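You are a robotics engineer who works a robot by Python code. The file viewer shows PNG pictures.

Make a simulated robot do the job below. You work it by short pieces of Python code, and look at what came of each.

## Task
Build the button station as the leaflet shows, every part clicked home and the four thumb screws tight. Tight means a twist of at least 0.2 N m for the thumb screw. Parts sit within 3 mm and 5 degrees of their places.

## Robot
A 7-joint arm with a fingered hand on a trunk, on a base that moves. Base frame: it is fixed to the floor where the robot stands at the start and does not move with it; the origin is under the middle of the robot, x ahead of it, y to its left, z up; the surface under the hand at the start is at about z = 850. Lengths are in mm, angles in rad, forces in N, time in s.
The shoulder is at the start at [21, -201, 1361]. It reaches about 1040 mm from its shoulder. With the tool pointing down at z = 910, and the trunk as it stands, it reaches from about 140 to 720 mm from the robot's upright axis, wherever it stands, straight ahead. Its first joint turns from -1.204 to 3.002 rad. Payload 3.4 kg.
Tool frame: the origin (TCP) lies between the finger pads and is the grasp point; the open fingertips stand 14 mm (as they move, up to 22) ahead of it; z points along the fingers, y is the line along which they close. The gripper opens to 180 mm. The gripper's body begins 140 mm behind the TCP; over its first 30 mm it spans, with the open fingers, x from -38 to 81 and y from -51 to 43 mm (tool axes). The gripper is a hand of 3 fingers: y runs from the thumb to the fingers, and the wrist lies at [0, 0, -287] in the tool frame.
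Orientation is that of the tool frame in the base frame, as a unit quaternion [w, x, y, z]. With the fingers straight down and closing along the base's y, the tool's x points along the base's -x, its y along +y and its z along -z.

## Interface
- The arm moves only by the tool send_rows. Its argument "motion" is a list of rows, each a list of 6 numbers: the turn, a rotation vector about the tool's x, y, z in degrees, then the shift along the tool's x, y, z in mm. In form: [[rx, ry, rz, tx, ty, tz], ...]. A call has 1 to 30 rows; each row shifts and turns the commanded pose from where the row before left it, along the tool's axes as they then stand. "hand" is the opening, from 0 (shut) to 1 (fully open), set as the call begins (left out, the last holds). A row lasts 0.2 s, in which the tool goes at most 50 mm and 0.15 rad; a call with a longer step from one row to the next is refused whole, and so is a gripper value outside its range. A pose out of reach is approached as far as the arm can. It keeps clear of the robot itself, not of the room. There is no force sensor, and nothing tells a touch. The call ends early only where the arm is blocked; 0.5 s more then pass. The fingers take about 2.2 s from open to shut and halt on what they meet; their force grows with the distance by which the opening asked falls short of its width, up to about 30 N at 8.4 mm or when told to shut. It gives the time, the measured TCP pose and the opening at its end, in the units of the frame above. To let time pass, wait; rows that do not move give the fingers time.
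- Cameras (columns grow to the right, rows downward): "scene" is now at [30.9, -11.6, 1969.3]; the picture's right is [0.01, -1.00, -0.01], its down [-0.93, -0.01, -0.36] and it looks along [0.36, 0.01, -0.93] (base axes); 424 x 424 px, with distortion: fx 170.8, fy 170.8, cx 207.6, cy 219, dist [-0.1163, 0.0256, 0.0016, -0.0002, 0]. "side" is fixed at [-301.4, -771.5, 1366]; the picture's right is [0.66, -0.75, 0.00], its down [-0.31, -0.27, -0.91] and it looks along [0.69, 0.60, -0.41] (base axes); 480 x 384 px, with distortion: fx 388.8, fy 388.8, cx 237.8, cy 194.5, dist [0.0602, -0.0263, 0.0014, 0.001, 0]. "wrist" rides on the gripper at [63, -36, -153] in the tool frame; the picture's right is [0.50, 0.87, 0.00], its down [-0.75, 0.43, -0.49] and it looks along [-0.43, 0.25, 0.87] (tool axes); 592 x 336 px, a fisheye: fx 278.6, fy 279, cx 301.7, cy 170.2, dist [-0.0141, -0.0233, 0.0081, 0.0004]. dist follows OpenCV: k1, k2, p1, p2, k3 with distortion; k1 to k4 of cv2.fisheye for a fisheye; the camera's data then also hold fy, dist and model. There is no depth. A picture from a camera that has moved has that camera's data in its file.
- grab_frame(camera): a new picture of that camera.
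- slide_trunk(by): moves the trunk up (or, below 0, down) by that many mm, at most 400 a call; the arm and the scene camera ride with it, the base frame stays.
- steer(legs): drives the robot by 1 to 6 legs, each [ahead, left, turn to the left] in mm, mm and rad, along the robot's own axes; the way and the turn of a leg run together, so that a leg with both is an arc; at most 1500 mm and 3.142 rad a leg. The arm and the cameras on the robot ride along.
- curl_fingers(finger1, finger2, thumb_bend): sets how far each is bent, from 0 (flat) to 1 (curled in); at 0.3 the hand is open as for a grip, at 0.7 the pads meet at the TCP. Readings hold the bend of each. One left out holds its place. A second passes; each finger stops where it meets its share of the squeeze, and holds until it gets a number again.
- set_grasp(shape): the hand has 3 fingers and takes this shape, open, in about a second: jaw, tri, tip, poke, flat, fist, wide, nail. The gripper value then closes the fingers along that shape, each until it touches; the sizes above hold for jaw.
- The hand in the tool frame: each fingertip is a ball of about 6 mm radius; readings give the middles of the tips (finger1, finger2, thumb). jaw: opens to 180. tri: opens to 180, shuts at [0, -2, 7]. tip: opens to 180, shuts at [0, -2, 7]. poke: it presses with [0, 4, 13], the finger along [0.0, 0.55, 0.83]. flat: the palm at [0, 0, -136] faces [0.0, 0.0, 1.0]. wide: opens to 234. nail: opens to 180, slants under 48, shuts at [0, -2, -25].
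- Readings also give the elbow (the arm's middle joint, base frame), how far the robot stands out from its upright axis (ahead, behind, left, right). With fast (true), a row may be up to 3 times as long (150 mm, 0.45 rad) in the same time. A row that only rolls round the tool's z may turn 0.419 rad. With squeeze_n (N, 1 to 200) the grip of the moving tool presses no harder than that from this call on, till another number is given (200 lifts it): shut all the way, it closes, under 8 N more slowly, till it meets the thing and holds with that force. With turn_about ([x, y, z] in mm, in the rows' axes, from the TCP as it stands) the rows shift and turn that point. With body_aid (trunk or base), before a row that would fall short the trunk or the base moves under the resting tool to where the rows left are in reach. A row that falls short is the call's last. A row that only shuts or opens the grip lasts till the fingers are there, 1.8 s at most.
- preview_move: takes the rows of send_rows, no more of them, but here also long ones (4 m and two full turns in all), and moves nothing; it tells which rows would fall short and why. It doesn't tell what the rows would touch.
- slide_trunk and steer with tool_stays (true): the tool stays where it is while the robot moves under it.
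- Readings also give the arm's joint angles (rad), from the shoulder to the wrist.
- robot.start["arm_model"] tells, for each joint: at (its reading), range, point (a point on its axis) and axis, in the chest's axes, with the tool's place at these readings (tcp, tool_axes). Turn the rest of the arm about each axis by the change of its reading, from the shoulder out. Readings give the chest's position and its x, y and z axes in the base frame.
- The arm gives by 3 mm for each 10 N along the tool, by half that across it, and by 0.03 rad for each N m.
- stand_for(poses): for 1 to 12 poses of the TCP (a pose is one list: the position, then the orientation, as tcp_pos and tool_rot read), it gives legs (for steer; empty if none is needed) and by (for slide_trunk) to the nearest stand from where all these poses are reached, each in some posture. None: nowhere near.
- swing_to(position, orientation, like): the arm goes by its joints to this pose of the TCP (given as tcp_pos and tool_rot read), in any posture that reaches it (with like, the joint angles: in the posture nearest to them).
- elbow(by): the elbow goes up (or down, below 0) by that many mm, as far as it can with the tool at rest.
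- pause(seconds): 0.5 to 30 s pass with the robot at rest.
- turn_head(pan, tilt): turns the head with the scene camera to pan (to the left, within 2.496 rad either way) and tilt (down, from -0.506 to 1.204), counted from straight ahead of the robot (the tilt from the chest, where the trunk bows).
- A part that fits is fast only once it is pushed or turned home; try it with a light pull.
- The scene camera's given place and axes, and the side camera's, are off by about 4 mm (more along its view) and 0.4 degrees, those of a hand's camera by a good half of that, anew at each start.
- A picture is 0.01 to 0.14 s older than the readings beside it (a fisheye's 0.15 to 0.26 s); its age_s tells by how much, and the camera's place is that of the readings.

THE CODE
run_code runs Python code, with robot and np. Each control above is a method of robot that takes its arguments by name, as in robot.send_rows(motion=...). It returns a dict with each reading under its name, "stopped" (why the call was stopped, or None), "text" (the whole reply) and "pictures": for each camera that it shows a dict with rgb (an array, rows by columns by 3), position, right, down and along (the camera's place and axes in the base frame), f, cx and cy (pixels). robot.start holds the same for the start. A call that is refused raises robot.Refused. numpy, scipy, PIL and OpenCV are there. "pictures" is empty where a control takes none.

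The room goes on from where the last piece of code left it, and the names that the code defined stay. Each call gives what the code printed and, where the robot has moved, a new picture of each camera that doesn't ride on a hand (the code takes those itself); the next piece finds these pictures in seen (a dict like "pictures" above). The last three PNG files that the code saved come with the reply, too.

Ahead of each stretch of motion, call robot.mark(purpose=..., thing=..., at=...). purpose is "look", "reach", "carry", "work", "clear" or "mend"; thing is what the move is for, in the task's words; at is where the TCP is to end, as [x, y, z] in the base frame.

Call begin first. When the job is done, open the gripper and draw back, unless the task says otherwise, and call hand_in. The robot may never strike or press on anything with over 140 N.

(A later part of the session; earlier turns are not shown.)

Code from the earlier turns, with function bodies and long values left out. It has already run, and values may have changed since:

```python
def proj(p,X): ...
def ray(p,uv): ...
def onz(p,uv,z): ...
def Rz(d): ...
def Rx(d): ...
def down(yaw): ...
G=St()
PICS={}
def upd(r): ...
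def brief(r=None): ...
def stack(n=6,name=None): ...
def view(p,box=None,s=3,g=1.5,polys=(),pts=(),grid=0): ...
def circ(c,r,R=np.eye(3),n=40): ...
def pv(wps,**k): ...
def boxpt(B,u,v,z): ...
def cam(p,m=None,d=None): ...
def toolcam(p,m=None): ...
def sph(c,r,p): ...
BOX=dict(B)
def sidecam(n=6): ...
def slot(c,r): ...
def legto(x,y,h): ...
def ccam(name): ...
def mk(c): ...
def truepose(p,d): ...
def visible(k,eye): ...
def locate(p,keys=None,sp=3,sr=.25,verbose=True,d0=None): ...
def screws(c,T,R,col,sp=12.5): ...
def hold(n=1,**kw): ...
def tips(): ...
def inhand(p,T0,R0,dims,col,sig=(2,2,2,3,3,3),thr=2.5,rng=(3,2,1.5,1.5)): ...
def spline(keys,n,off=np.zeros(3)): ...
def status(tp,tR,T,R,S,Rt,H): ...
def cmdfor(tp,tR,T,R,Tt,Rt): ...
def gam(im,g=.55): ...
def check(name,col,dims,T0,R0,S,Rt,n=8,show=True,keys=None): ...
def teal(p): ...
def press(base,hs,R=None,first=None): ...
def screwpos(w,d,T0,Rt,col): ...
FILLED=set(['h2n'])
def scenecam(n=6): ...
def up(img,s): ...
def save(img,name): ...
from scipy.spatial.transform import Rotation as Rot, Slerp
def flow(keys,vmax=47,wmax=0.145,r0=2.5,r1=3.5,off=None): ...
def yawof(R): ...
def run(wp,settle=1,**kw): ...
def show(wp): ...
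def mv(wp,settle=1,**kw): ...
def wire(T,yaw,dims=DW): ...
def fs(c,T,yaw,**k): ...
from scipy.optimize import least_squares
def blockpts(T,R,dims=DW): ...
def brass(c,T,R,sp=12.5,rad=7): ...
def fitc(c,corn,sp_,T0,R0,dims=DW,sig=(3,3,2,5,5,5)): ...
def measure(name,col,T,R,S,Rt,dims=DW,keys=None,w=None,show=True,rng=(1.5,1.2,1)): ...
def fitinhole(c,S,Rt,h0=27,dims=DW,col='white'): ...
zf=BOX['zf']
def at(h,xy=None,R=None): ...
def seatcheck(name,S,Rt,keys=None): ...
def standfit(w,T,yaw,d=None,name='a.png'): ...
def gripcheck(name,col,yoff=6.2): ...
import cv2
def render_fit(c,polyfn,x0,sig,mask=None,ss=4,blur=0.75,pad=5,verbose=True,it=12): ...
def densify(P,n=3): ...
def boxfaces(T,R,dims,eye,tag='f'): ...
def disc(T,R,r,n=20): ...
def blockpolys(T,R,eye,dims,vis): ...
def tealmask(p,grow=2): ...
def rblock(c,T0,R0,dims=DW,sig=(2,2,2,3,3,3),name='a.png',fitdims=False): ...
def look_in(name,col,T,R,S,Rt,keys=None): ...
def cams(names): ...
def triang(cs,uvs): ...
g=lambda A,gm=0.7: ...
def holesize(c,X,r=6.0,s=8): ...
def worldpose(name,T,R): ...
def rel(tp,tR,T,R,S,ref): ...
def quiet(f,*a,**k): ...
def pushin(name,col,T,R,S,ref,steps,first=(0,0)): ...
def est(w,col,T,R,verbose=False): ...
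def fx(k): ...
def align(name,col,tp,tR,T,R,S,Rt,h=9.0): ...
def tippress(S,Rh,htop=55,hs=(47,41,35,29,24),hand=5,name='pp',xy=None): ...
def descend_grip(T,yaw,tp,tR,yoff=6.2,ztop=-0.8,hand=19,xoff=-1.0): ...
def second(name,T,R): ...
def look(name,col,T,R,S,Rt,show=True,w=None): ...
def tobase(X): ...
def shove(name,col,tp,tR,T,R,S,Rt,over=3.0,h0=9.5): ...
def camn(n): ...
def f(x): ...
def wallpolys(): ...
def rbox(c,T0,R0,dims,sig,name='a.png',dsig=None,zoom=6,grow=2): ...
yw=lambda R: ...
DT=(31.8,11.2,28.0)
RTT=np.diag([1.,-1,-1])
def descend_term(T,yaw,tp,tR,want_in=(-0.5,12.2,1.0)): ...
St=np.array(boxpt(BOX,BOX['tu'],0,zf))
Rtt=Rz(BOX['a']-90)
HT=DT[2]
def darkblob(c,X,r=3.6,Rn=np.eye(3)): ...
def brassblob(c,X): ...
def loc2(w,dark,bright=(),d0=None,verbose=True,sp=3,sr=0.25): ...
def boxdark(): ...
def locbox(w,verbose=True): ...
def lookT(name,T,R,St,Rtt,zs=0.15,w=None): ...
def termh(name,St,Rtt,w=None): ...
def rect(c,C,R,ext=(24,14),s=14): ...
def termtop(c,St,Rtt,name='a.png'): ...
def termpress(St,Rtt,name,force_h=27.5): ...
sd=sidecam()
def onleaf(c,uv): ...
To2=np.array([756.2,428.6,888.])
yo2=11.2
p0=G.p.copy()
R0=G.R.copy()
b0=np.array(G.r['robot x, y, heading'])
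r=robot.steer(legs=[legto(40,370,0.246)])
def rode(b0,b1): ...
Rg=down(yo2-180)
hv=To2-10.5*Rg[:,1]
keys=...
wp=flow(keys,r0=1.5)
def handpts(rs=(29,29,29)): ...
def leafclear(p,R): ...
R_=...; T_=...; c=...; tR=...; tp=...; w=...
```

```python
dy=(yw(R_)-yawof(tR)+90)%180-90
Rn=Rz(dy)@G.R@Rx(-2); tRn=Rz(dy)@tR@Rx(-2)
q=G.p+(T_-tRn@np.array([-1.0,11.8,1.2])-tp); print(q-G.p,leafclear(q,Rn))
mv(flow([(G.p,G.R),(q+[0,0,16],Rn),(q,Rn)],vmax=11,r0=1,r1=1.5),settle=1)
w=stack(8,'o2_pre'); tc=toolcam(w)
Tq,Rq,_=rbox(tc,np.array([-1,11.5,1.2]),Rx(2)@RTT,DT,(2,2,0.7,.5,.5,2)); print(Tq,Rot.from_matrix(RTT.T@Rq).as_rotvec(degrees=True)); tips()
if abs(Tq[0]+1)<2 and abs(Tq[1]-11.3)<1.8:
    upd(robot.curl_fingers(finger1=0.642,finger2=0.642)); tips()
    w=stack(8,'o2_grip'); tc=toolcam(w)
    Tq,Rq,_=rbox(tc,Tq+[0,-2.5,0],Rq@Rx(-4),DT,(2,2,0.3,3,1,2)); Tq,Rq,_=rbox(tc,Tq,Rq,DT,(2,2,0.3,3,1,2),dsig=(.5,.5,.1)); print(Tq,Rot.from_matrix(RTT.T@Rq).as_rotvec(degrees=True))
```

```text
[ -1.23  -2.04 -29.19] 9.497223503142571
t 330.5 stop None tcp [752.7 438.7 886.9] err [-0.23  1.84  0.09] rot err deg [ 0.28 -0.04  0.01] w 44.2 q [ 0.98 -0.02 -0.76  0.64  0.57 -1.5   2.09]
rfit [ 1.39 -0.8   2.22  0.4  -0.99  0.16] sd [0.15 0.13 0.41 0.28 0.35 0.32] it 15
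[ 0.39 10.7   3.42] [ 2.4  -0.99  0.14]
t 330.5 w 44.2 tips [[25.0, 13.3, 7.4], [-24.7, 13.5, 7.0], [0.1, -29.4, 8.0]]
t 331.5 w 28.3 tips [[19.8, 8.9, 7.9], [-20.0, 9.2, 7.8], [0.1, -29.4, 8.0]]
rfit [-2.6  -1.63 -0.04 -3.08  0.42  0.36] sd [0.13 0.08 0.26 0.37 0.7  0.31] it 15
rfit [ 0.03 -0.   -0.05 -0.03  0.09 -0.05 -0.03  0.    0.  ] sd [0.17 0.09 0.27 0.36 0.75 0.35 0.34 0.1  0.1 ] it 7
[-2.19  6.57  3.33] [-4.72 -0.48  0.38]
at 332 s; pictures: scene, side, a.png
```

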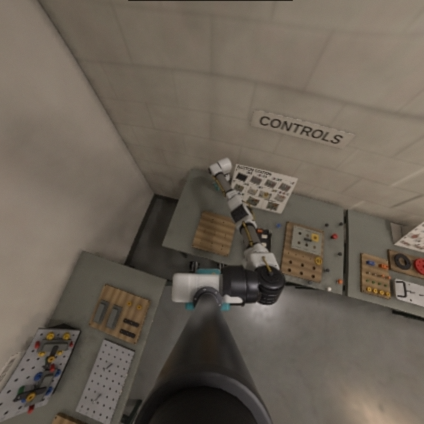

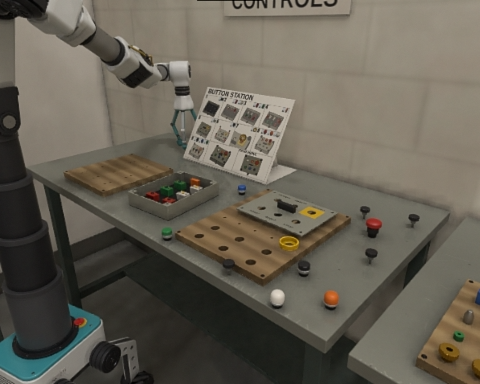

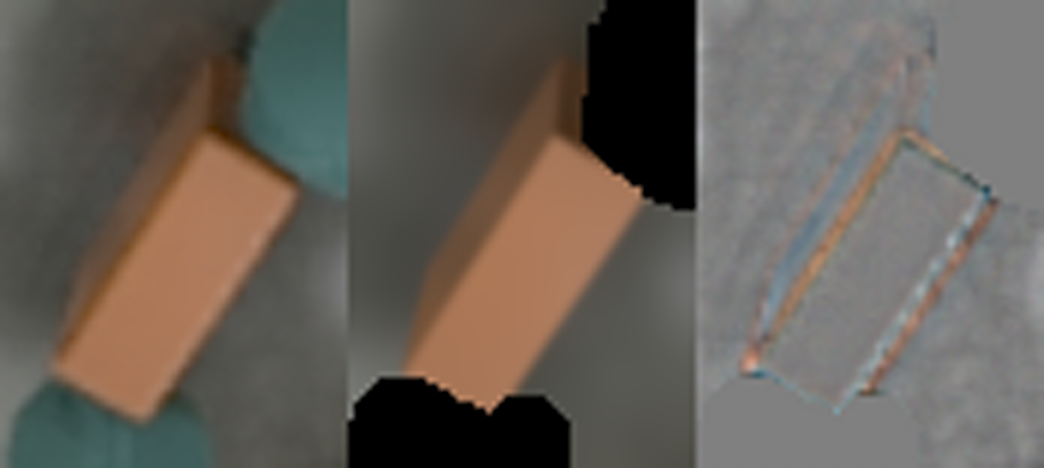

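```python
Tq=np.array([-1.35,6.05,1.3])
St=np.array(boxpt(BOX,-BOX['tu'],0,zf)); Rtt=Rz(BOX['a']+90-180+180-90+0)@np.eye(3)
Rtt=Rz(BOX['a']+90)   # terminal x along the tool's x at yaw a-90
Rpl=Rtt@Rq.T; print(St,yawof(Rpl),Rpl[:,2])
hov=St+[0,0,HT+16]-Rpl@Tq-np.array([-1,-0.5,2.3])
b0=np.array(G.r['robot x, y, heading']); b1=np.array([-60,40,0.0])
A=Rz(np.degrees(b0[2]-b1[2])); pre=np.r_[b0[:2],0]+A@(hov+[0,0,52]-np.r_[b1[:2],0]); Rpre=A@Rpl; print(pre,yawof(Rpre))
robot.mark(purpose='carry',thing='second orange terminal',at=list(map(float,hov-[0,0,14])))
p0=G.p.copy();R0=G.R.copy()
keys=[(p0,R0),(p0+[-3,3,38],R0),(np.array([680,480,955.]),down(-155)@Rx(-2)),(pre,Rpre)]
wp=flow(keys); print(len(wp),[round(leafclear(p,R)) for p,R in wp[:8]]); t=pv(wp,v=50,w=0.15)
if 'every row' in t:
    mv(wp,settle=0); tips()
    w=stack(6,'o2_up'); Tq,Rq,_=rbox(toolcam(w),Tq,Rq,DT,(2,2,0.15,3,1,2),dsig=(.5,.5,.1)); print(Tq,Rot.from_matrix(RTT.T@Rq).as_rotvec(degrees=True))
```

```text
[309.57  92.81 861.81] -86.34849879873434 [-0.08 -0.01 -1.  ]
[381.09 510.72 957.3 ] -72.42562437705534
16 [11, 21, 48, 79, 104, 129, 154, 175]
16 every row is in reach
fingertips at the last pose, as now bent (base frame): [[383.0, 534.0, 948.0], [395.0, 496.0, 948.0], [352.0, 503.0, 951.0]]
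t 336.0 stop None tcp [380.8 512.  957.3] err [-0.29  1.28  0.  ] rot err deg [-0.01  0.03  0.16] w 29.4 q [ 0.93  0.33 -1.45  2.07  1.06 -1.77  1.59]
t 336.0 w 29.4 tips [[18.7, 12.2, 8.6], [-20.3, 10.5, 7.3], [0.1, -29.4, 8.0]]
rfit [-0.02  1.18 -0.01  1.1  -0.11 -2.38 -0.28  0.    0.  ] sd [0.23 0.13 0.15 0.55 0.54 0.46 0.4  0.21 0.1 ] it 15
[-1.37  7.23  1.29] [-3.61 -0.68 -1.99]
at 336 s; pictures: scene, side, a.png
```

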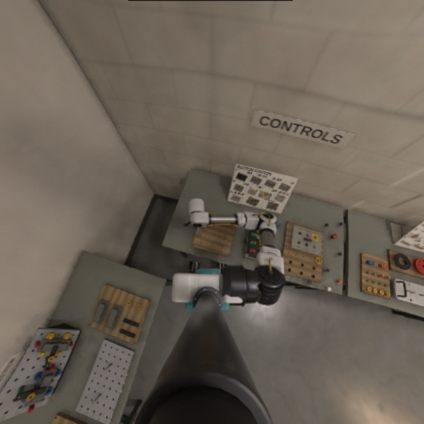

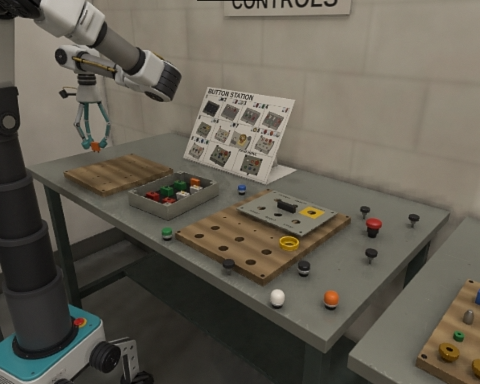

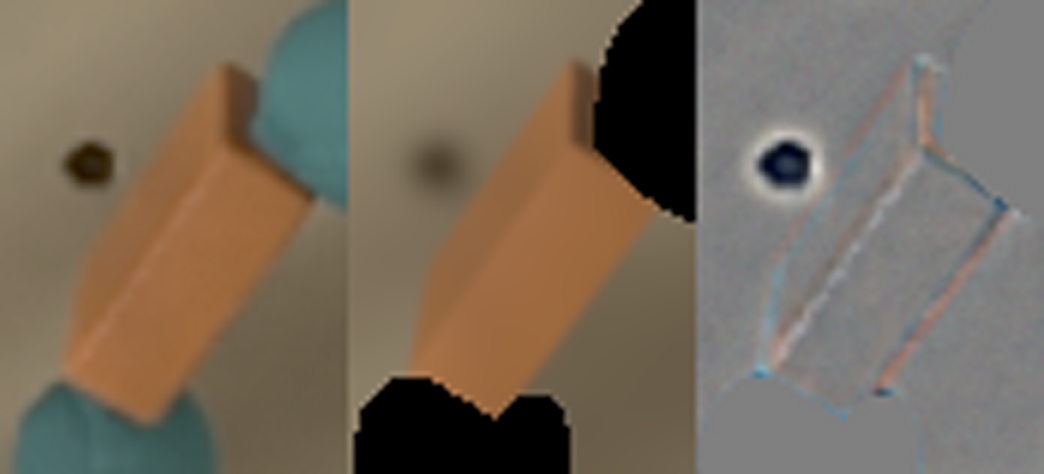

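```python
ims=[]
for n in('o1_c2','o2_grip','o2_up'):
    tc=toolcam(PICS[n]); tp_=PICS[n]['tips']
    ims.append(view(tc,(270,90,380,215),s=4.6,g=1.5,polys=[sph(t+np.array([-0.7,1.0,0]),4.5,tc) for t in tp_[:2]]))
    print(n,tp_.tolist())
save(np.hstack(ims),'a.png')
print([robot.grab_frame(camera='wrist')['fingertips'] if False else '' for i in range(1)])
```

```text
o1_c2 [[20.4, 8.2, 7.9], [-20.4, 10.6, 7.7], [0.0, -28.1, 7.4]]
o2_grip [[19.8, 8.9, 7.9], [-20.0, 9.2, 7.8], [0.1, -29.4, 8.0]]
o2_up [[18.7, 12.2, 8.6], [-20.3, 10.5, 7.3], [0.1, -29.4, 8.0]]
['']
at 336 s; pictures: a.png
```

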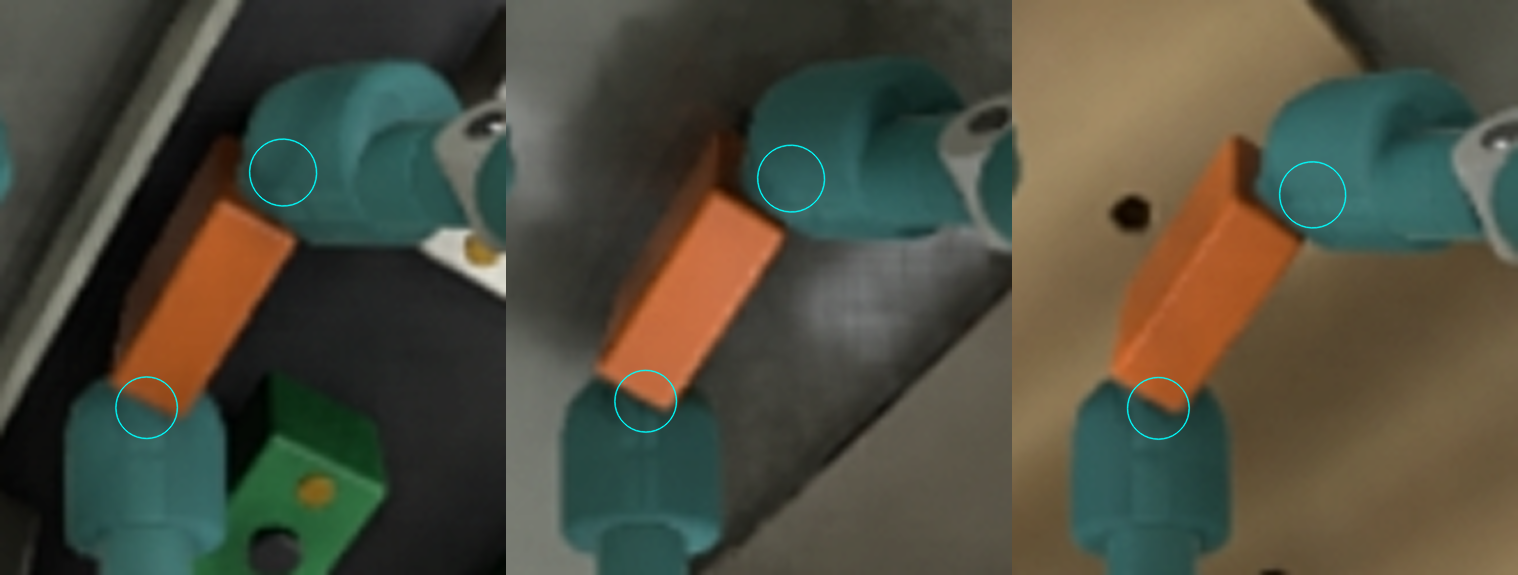

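```python
b0=np.array(G.r['robot x, y, heading'])
r=robot.steer(legs=[legto(*b1)]); upd(r); print(r['stopped'],r['robot x, y, heading'],r['tcp_pos']); rode(b0,np.array(r['robot x, y, heading'])); brief(); tips()
tp,tR,T,R,pin,tilt=lookT('o2_c0',Tq,Rq,St,Rtt); w=PICS['o2_c0']; c=cam(w,None,locbox(w))
save(view(c,(90,0,480,300),s=2.6,g=1.9,polys=[circ(X,r_) for X,r_ in boxdark()]),'b.png')
```

```text
None [-58.4, 41.9, 0.006] [305.6, 104.4, 956.7]
t 338.4 stop None tcp [305.6 104.4 956.7] err [-0.33  6.04 -0.6 ] rot err deg [-0.16  0.16 -0.12] w 29.4 q [ 0.93  0.32 -1.45  2.06  1.06 -1.77  1.6 ]
t 338.4 w 29.4 tips [[18.7, 12.2, 8.6], [-20.3, 10.5, 7.3], [0.1, -29.4, 8.0]]
o2_c0 pins [ 0.21  4.48 67.76] tilt [ 0.3  2.5 -2.1] pic-cmd [-2.1 -0.3  2.2] tcp h 97.6 in hand [-1.4  7.6  1.3] [-2.5 -1.2 -1.7] [31.6 11.3 28. ]
loc2 [ 0.41 -5.53  1.79  0.11  0.24 -0.39] n 12 res px [0.3, 0.3, 0.3, 0.2, 0.4, 0.1, 0.2, 0.4, 0.3, 0.1, 0.2, 0.2]
at 338 s; pictures: scene, side, a.png, b.png
```

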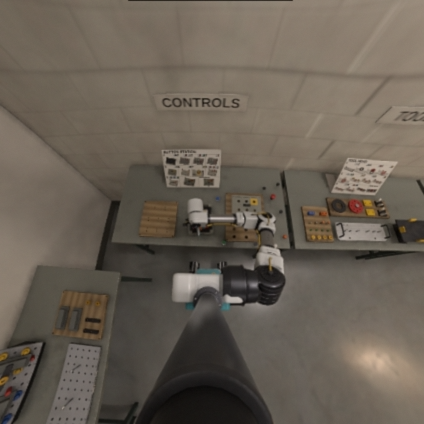

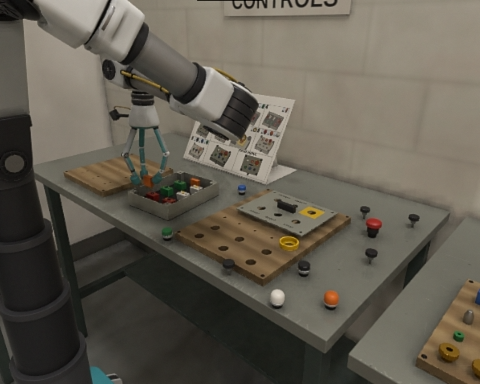

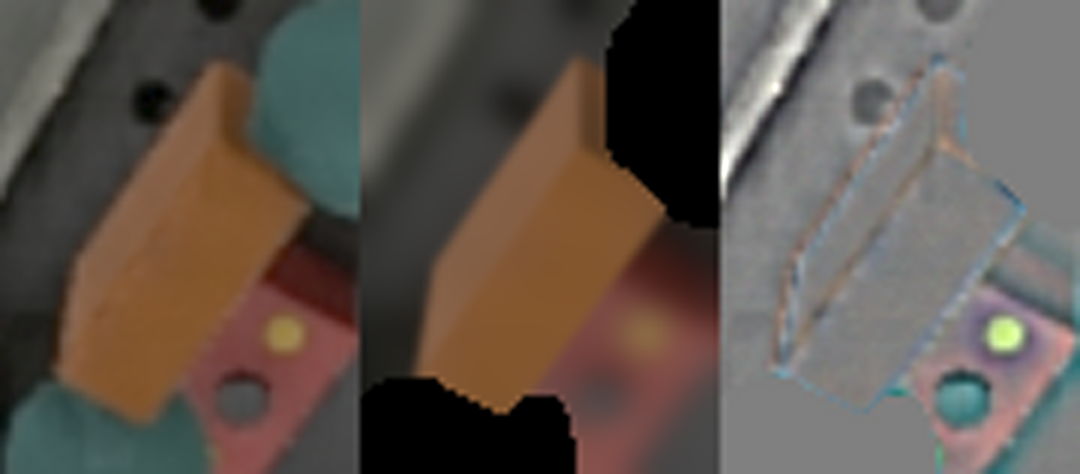

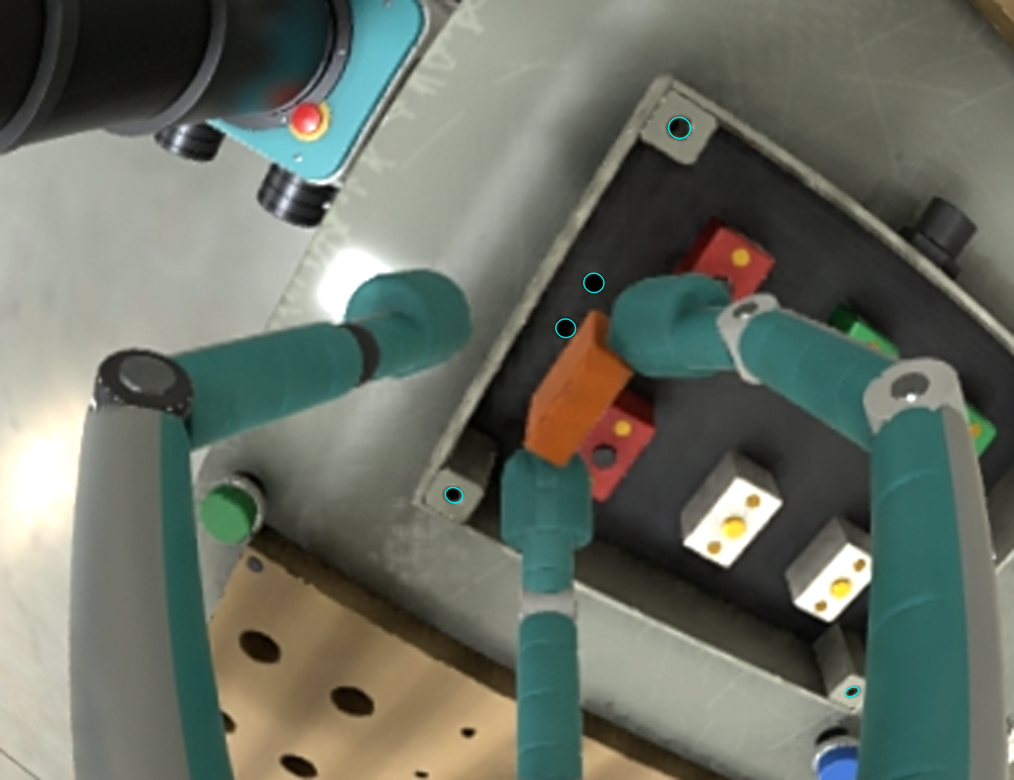

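```python
cp,cR=cmdfor(tp,tR,T,R,St+[0,0,HT+11.5],Rtt)
quiet(mv,flow([(G.p,G.R),(cp+[0,0,28],cR),(cp,cR)],vmax=22,r0=1,r1=2.5),settle=2)
tp,tR,T,R,pin,tilt=lookT('o2_c1',T,R,St,Rtt); tips()
```

```text
o2_c1 pins [-0.78  2.16 12.66] tilt [-0.5 -0.6 -0.1] pic-cmd [-3.1  2.   3.3] tcp h 42.2 in hand [-1.2  7.5  1.2] [-3.2 -0.8 -1.8] [31.3 11.5 28. ]
t 339.9 w 29.4 tips [[18.7, 12.2, 8.6], [-20.3, 10.5, 7.3], [0.1, -29.4, 8.0]]
at 340 s; pictures: scene, side, a.png
```

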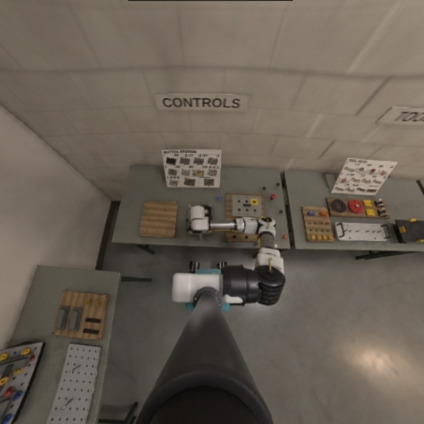

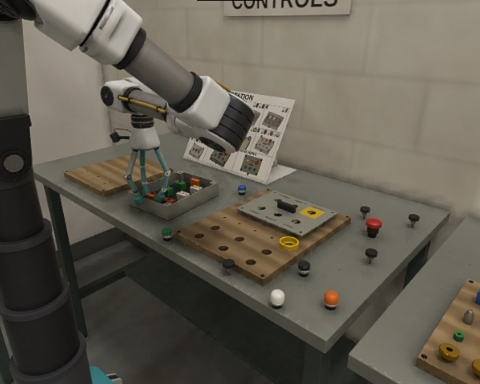

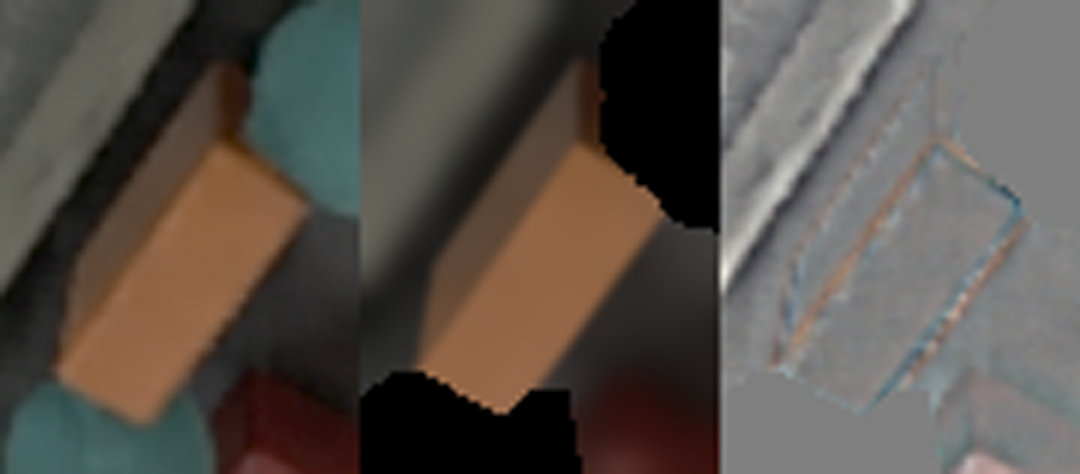

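```python
aim=np.array([-0.3,-0.4,0])
cp,cR=cmdfor(tp,tR,T,R,St+aim+[0,0,HT+9.3],Rtt)
quiet(mv,[(cp+[0,0,2.5],cR),(cp+[0,0,1],cR),(cp,cR)],settle=2)
tp,tR,T,R,pin,tilt=lookT('o2_c2',T,R,St,Rtt)
if np.abs(pin[:2]-aim[:2]).max()<1.4:
    robot.mark(purpose='work',thing='second orange terminal',at=list(map(float,G.p-[0,0,9])))
    cp,cR=cmdfor(tp,tR,T,R,St+aim+[0,0,HT],Rtt)
    quiet(mv,[(cp+[0,0,h],cR) for h in(9,7.5,5.5,2.8)],settle=2)
    tp,tR,T,R,pin,tilt=lookT('o2_c3',T,R,St,Rtt,zs=1.0); tips()
```

```text
o2_c2 pins [-0.31 -0.58  8.81] tilt [0.  0.9 0.2] pic-cmd [-2.8  1.9  2.8] tcp h 38.4 in hand [-1.4  7.7  1.3] [-1.9 -0.6 -1.5] [31.5 11.5 28. ]
o2_c3 pins [ 0.2  -0.66  5.71] tilt [-0.3  1.3  0.2] pic-cmd [-1.9  2.4  5.2] tcp h 34.7 in hand [-2.   7.9  0.7] [-0.7 -0.4 -1.6] [31.5 11.6 28. ]
t 342.6 w 29.1 tips [[18.7, 12.2, 8.6], [-20.3, 9.1, 8.5], [0.1, -29.4, 8.0]]
at 343 s; pictures: scene, side, a.png
```

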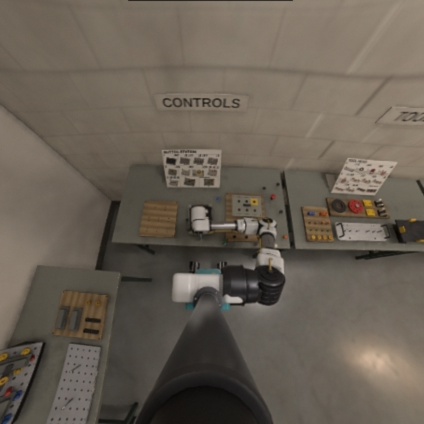

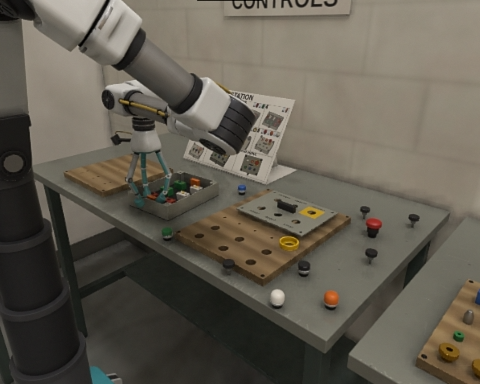

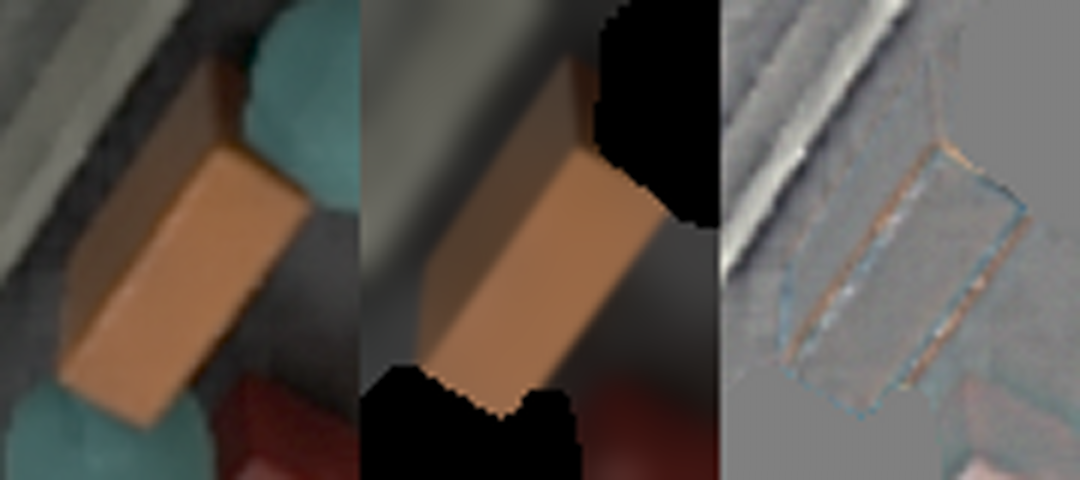

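```python
q=G.p+[-0.9,0,0]
quiet(mv,[(q-[0,0,3],G.R),(q-[0,0,6.5],G.R),(q-[0,0,10],G.R)],settle=2)
tp,tR,T,R,pin,tilt=lookT('o2_c4',T+[0,0,-1],R,St,Rtt,zs=1.5); tips()
termtop(cam(PICS['o2_c4'],None,locbox(PICS['o2_c4'],False)),St,Rtt,name='b.png')
if tp[2]-zf<30 and np.abs(tilt[:2]).max()<3:
    up_=(tp-G.p)[2]+0.3
    quiet(mv,[(G.p+[0,0,up_/2],G.R),(G.p+[0,0,up_],G.R)],settle=2)
    tp,tR,T,R,pin,tilt=lookT('o2_c5',T+[0,0,1],R,St,Rtt,zs=1.5); tips()
    termtop(cam(PICS['o2_c5'],None,locbox(PICS['o2_c5'],False)),St,Rtt,name='b.png')
```

```text
o2_c4 pins [ 0.14 -0.92  0.14] tilt [0.  0.9 0.3] pic-cmd [-1.2  2.4  8.2] tcp h 27.7 in hand [-2.5  7.8 -0.7] [-0.9 -0.7 -1.5] [31.8 11.4 28. ]
t 343.7 w 28.7 tips [[18.6, 10.2, 6.9], [-20.2, 8.5, 7.1], [0.1, -29.4, 8.0]]
edges [-16.71  15.    -6.5    4.93] centre [-0.86 -0.79] per mm of height [-0.42 -0.27] -> dh [2. 3.]
o2_c5 pins [-0.11 -0.56  1.32] tilt [-0.   0.6  0.2] pic-cmd [-2.2  2.4  1. ] tcp h 29.0 in hand [-2.1  8.4 -0.6] [-1.6 -0.6 -1.6] [31.5 11.3 28. ]
t 344.6 w 29.5 tips [[19.3, 11.5, 8.2], [-20.2, 10.3, 8.1], [0.1, -29.4, 8.0]]
edges [-16.64  14.93  -6.43   5.07] centre [-0.86 -0.68] per mm of height [-0.42 -0.26] -> dh [2.1 2.6]
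at 345 s; pictures: scene, side, a.png, b.png
```

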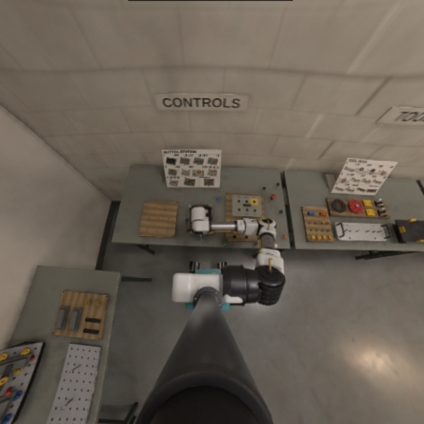

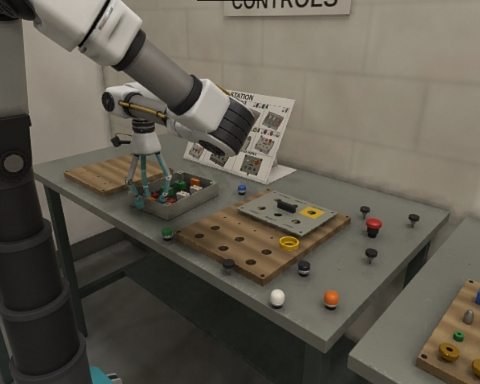

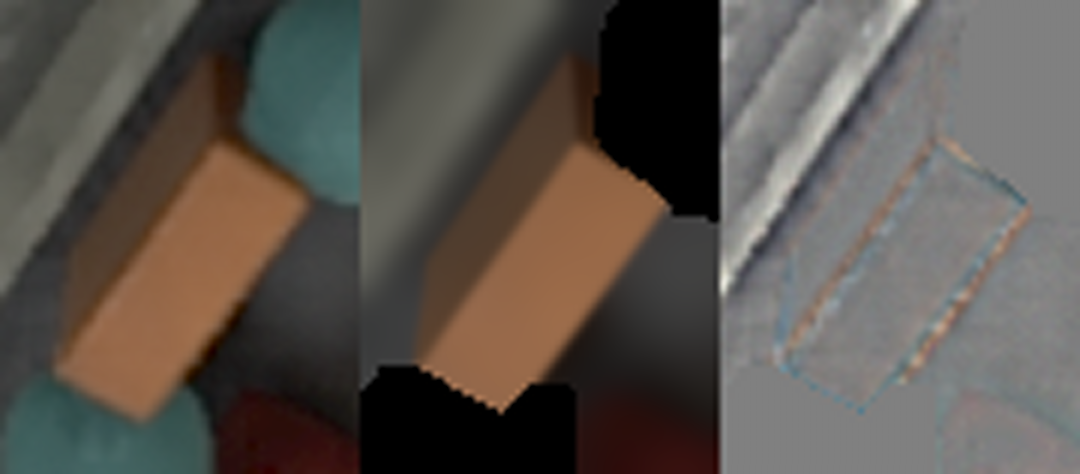

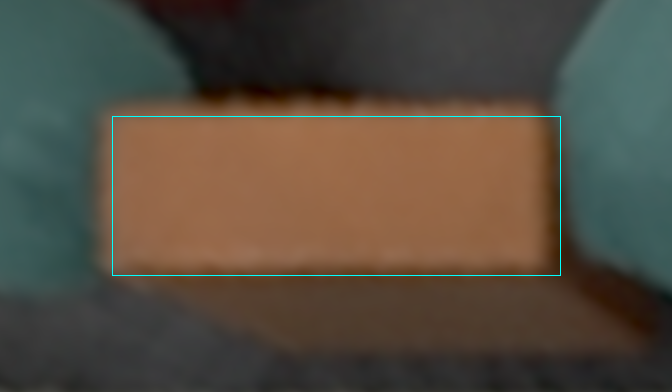

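```python
upd(robot.curl_fingers(finger1=0.6,finger2=0.6))
def termpress(St,Rtt,name,off,force_h=29):
    R=G.R.copy(); off=np.array(off)
    def cmd(h,dy=0): 
        p=St+[0,0,28]-R@np.array([-0.7,6.0+dy,12.0])-off; return (p+[0,0,h-40],R)
    quiet(mv,[(G.p+[0,0,7],R),(G.p+[0,0,17],R),cmd(51)],settle=0)
    upd(robot.curl_fingers(finger1=0.678,finger2=0.678)); tips()
    quiet(mv,[cmd(45),cmd(40),cmd(36,-0.3),cmd(32,-0.7),cmd(force_h,-1.1)],settle=1); tips()
    w=stack(10,name); d=locbox(w); tp,tR=truepose(w,d); print('pic-cmd',(tp-G.p).round(1),'tcp h',round(tp[2]-zf,1))
    c=cam(w,None,d); save(view(c,(245,80,385,205),s=5,g=1.6),'b.png'); return c
c=termpress(St,Rtt,'o2_p',(-2.3,2.3,0))
robot.mark(purpose='clear',thing='second orange terminal',at=list(map(float,G.p+[0,0,40])))
quiet(mv,[(G.p+[0,0,12],G.R),(G.p+[0,0,23],G.R)],settle=0)
quiet(mv,[(G.p+[0,0,10],G.R),(G.p+[0,0,20],G.R)],settle=2,hand=45/180)
w=stack(12,'o2_done'); FILLED.add('tn'); c=cam(w,None,locbox(w)); termtop(c,St,Rtt)
save(view(c,(200,20,592,336),s=3,g=1.8),'c.png')
```

```text
t 347.6 w 22.6 tips [[11.0, 7.6, 8.2], [-12.5, 5.2, 8.0], [0.1, -29.4, 8.0]]
t 348.9 w 21.1 tips [[10.9, 4.5, 5.1], [-12.2, 5.2, 5.2], [0.1, -29.4, 8.0]]
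loc2 [-0.49  0.29  2.2  -0.29  0.32 -0.32] n 9 res px [0.2, 0.3, 0.3, 0.3, 0.4, 0.3, 0.4, 0.1, 0.9]
pic-cmd [-0.8  2.8 13.6] tcp h 42.7
loc2 [-0.83 -0.05  0.2   0.05  0.18 -0.15] n 11 res px [0.2, 0.1, 0.2, 0.5, 0.2, 0.3, 0.4, 0.4, 0.2, 0.1, 0.1]
edges [-16.57  15.21  -6.79   4.79] centre [-0.68 -1.  ] per mm of height [-0.32 -0.18] -> dh [2.1 5.4]
at 351 s; pictures: scene, side, b.png, a.png, c.png
```

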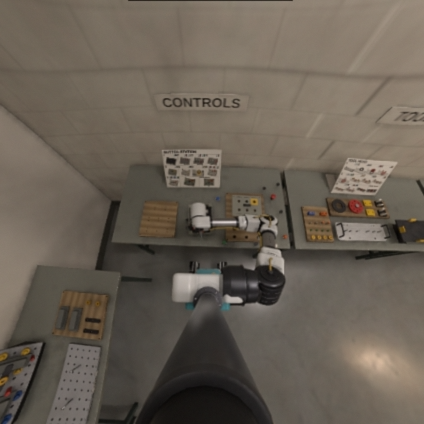

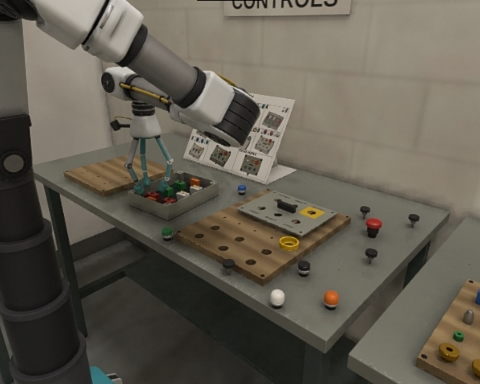

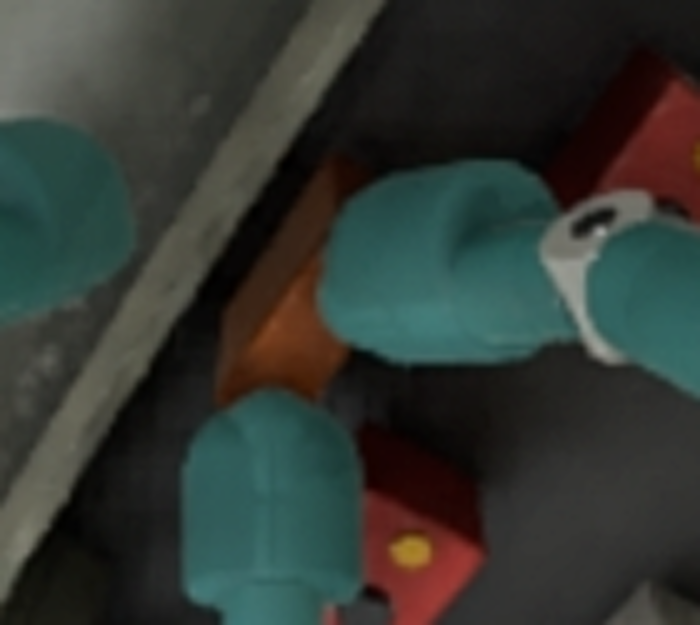

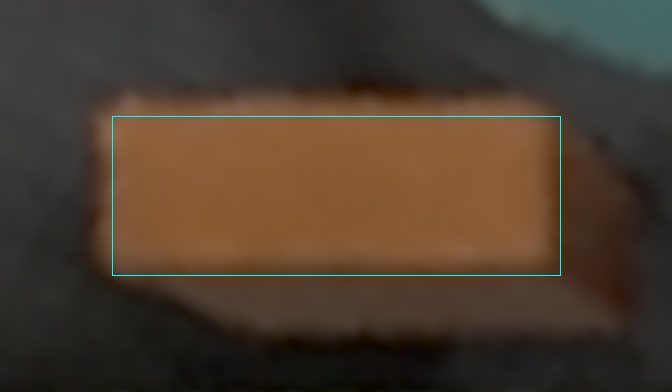

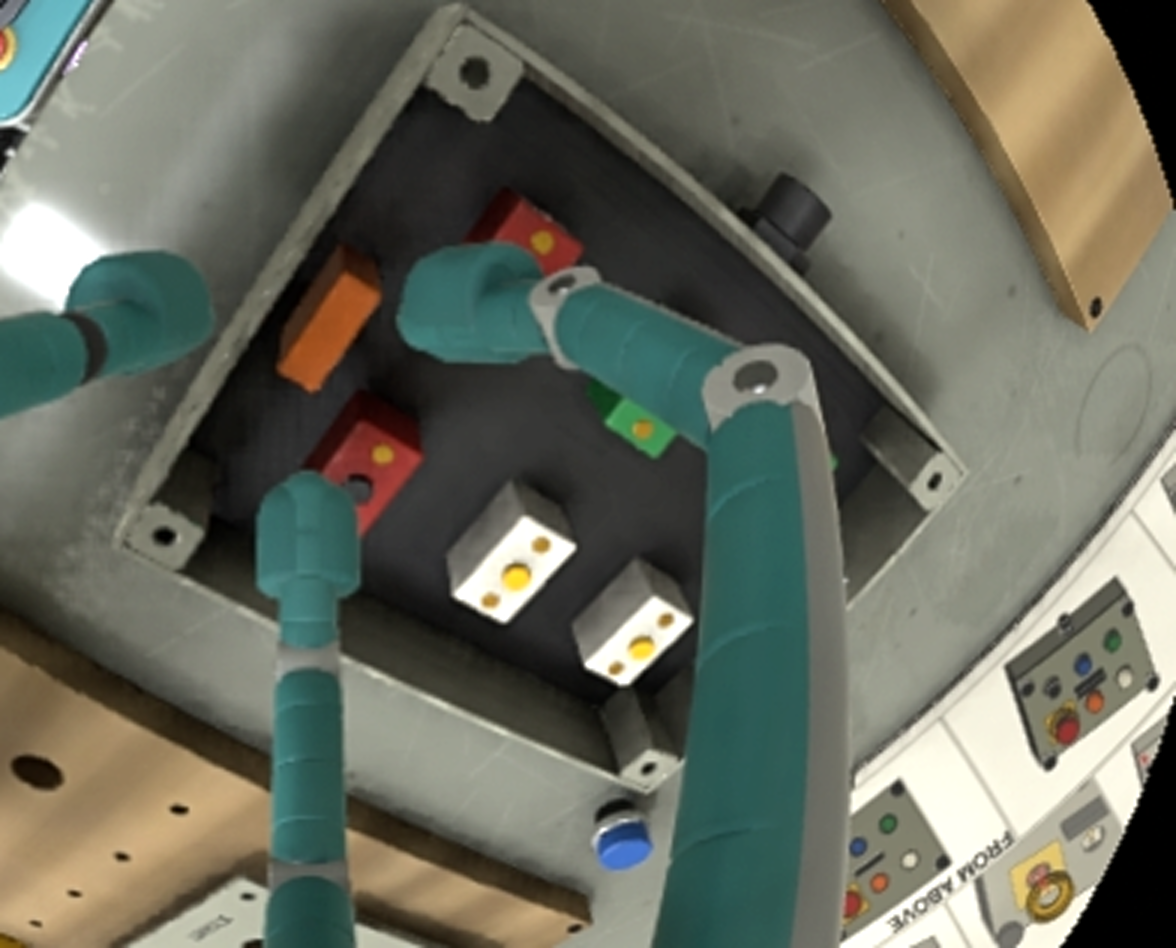

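```python
ims=[]
for n,u,Rq_ in(('o1_done',BOX['tu'],Rz(BOX['a']-90)),('o2_done',-BOX['tu'],Rz(BOX['a']+90))):
    cc=cam(PICS[n],None,locbox(PICS[n],False)); C=np.array(boxpt(BOX,u,0,zf))
    I,a,b=rect(cc,C,Rq_,ext=(26,14)); J=(255*(np.clip(I,0,255)/255)**0.5).astype(np.uint8).copy(); s=14
    cv2.rectangle(J,(int((26-16)*s),int((14-5.7)*s)),(int((26+16)*s),int((14+5.7)*s)),(0,255,255),1); ims.append(J)
    # the same edges in the hover picture of the standing terminal, at its known bottom height
save(np.vstack(ims),'a.png')
for n in('o1_done','o2_done','o2_c0'):
    cc=cam(PICS[n],None,locbox(PICS[n],False)); out=[]
    for col_ in range(3):
        for rr in(-1,1):
            Sx=slot(col_,rr); U=[brassblob(cc,Sx+Rz(BOX['a']-90)@[s*12.5,0,24.3]) for s in(-1,1)]
            for s,u in zip((-1,1),U):
                if u is None: continue
                X=Sx+Rz(BOX['a']-90)@[s*12.5,0,24.3]; sl=least_squares(lambda h:proj(cc,X+[0,0,h[0]])[0]-u,[0.])
                if np.abs(sl.fun).max()<1: out.append('c%d r%d %+.1f'%(col_,rr,sl.x[0]))
    print(n,out)
```

```text
o1_done ['c0 r-1 +0.1', 'c0 r1 +0.0', 'c1 r1 +0.2', 'c1 r1 +0.0', 'c2 r-1 -0.2', 'c2 r1 -0.0']
o2_done ['c0 r-1 +0.1', 'c0 r1 +0.7', 'c1 r-1 -0.3', 'c1 r-1 -0.3', 'c1 r1 +0.2', 'c2 r-1 -0.0', 'c2 r-1 +0.0']
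o2_c0 ['c0 r-1 +0.3', 'c0 r1 +0.6', 'c1 r-1 -0.2', 'c1 r-1 -0.1', 'c2 r-1 +0.1', 'c2 r-1 +0.3', 'c2 r1 +0.1']
at 351 s; pictures: a.png
```

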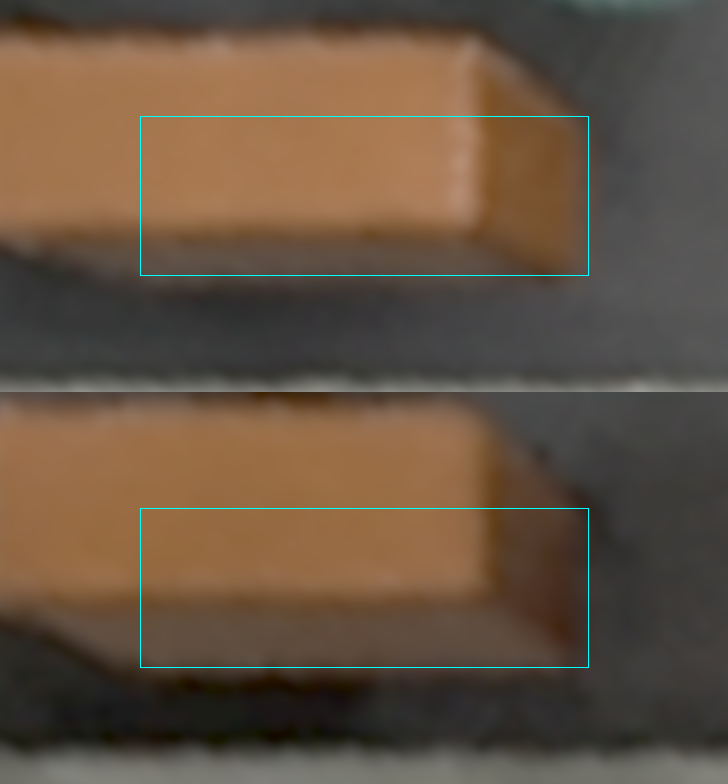

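```python
sd=sidecam(10)
c1=ccam('way1'); print(c1['position'])
uv=proj(c1,np.array([[507,-240,888.5]]))[0]; print(uv)
save(view(c1,(int(uv[0])-95,int(uv[1])-85,int(uv[0])+95,int(uv[1])+75),s=6,g=1.5,grid=20),'a.png')
save(view(sd,(150,175,440,320),s=5,g=1.5,grid=20),'b.png')
cw=ccam('now') if False else cams(['now'])[0]
save(view(cw,(460,150,592,336),s=5,g=1.6,grid=20),'c.png')
```

```text
[ 360.87 -367.09 1284.22]
[356.88  94.42]
at 351 s; pictures: a.png, b.png, c.png
```

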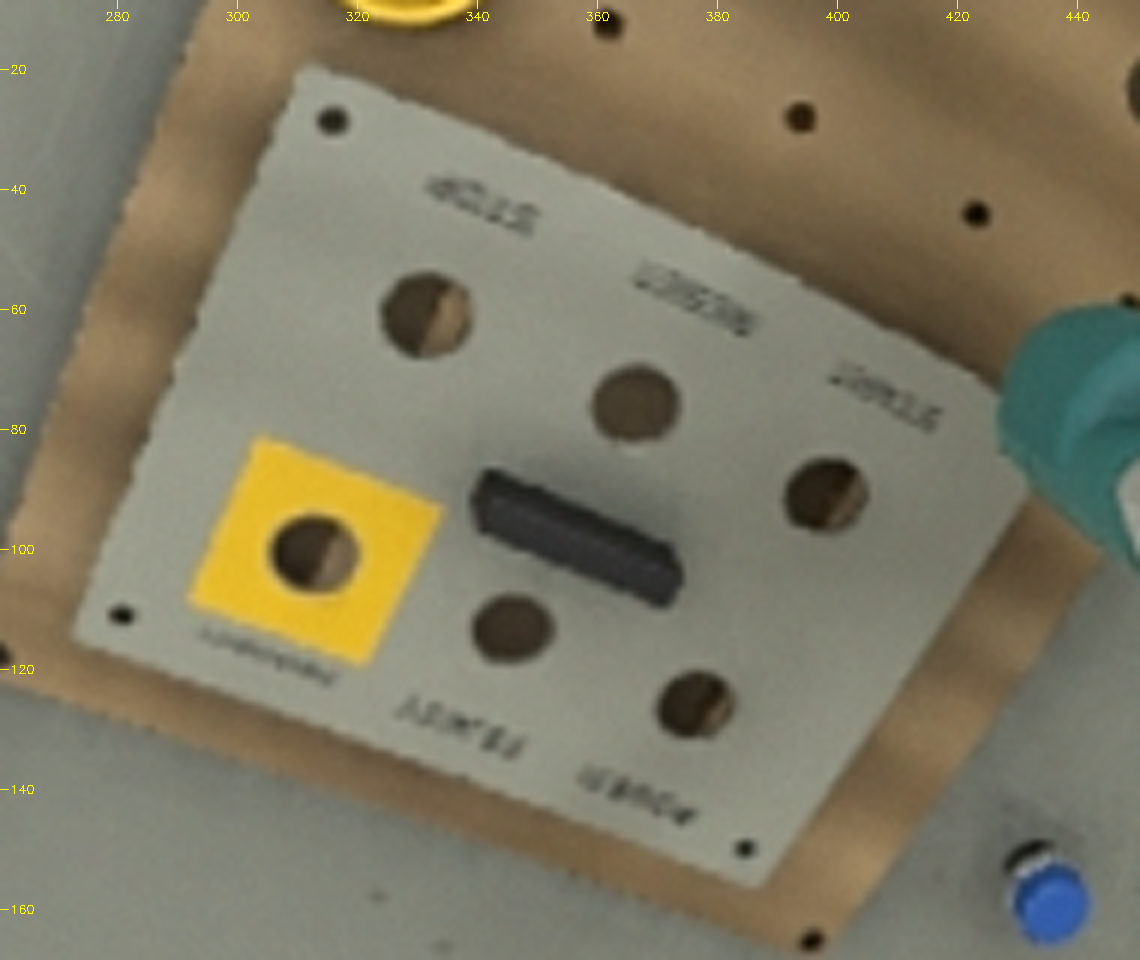

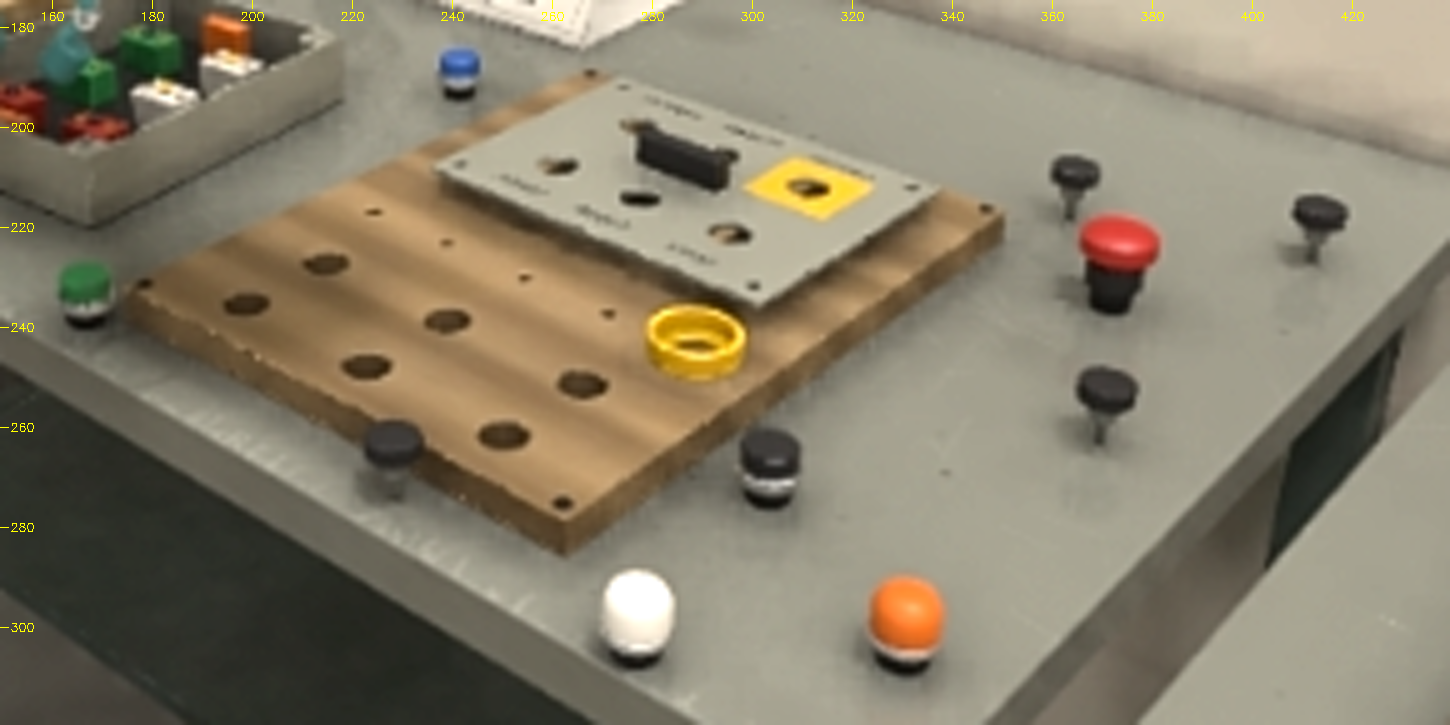

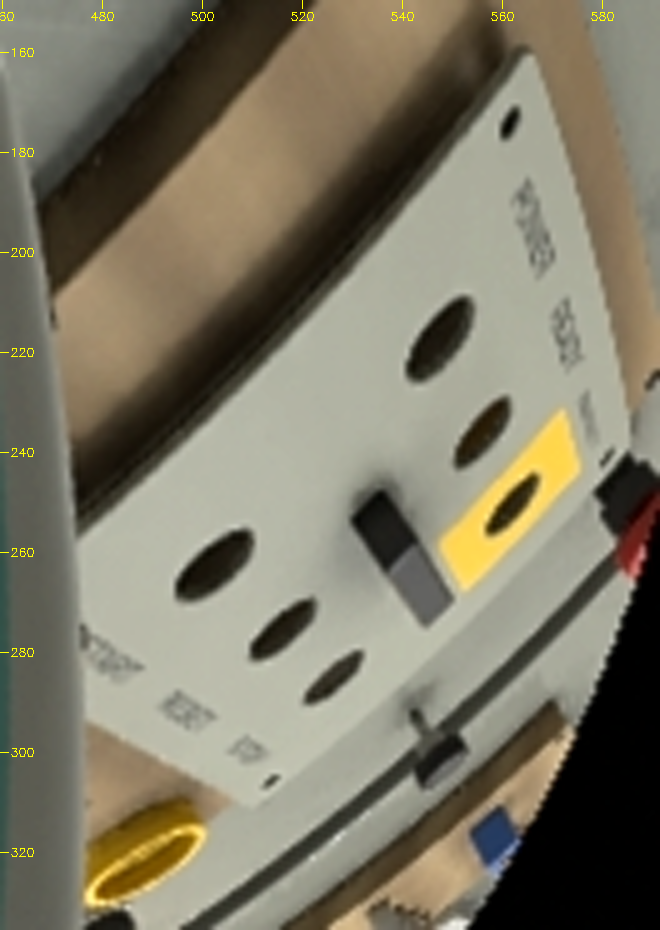

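```python
def P6(x,y): return (262+x/6-0.5,9+y/6-0.5)
def P5(x,y): return (460+x/5-0.5,150+y/5-0.5)
# lid frame: u towards POWER/START, v towards the START row
lidobs=[(c1,[('c',-1,1,P6(333,121)),('c',-1,-1,P6(122,615)),('c',1,-1,P6(745,849)),('b',-1,1,P6(426,316)),('b',0,1,P6(636,404)),('b',1,1,P6(826,496)),('b',-1,-1,P6(314,553)),('b',0,-1,P6(513,629)),('b',1,-1,P6(695,705)),('e',-1,1,P6(306,62)),('e',-1,-1,P6(72,636)),('e',1,-1,P6(760,888)),
      ('t',-1,-1,P6(472,527)),('t',1,-1,P6(668,608)),('f',-1,1,P6(487,469))]),
      (cw,[('c',1,-1,P5(511,123)),('c',-1,1,P5(271,781)),('b',1,-1,P5(440,339)),('b',0,-1,P5(483,433)),('b',-1,-1,P5(513,504)),('b',1,1,P5(214,565)),('b',0,1,P5(283,630)),('b',-1,1,P5(334,677)),('e',1,-1,P5(526,47)),
      ('f',1,1,P5(351,517)),('f',1,-1,P5(381,487)),('t',1,1,P5(388,571)),('t',1,-1,P5(418,541)),('t',-1,1,P5(428,627)),('t',-1,-1,P5(453,600))])]
def lidpt(x,k,a,b):
    X,Y,Z,A,cu,cv,bu,bv,eu,ev,hl,hw,hh=x
    p={'c':(a*cu,b*cv,0),'b':(a*bu,b*bv,0),'e':(a*eu,b*ev,0),'t':(a*hl/2,b*hw/2,hh),'f':(a*hl/2,b*hw/2,0)}[k]
    return np.array([X,Y,Z])+Rz(A)@np.array(p,float)
def f(x):
    e=[]
    for i,(cc,O) in enumerate(lidobs):
        for k,a,b,uv in O: e.append(proj(cc,lidpt(x[:13],k,a,b)+(x[13:16] if i else 0))[0]-np.array(uv))
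    return np.r_[np.concatenate(e),(x[4]-97.7)/0.2,(x[5]-73.1)/0.2,x[13:16]/2]
s=least_squares(f,[507,-240,888.5,88,97.7,73.1,57.8,36,108,83,54,11,20,0,0,0],loss='soft_l1'); print(s.x.round(1),np.abs(s.fun).max().round(1)); xl=s.x
```

```text
[ 508.6 -239.1  887.7   88.3   97.7   73.1   58.2   36.   109.7   84.    54.4    9.7   19.5    1.5   -0.2    0.2] 0.9
at 351 s; pictures: none, as the robot has not moved
```

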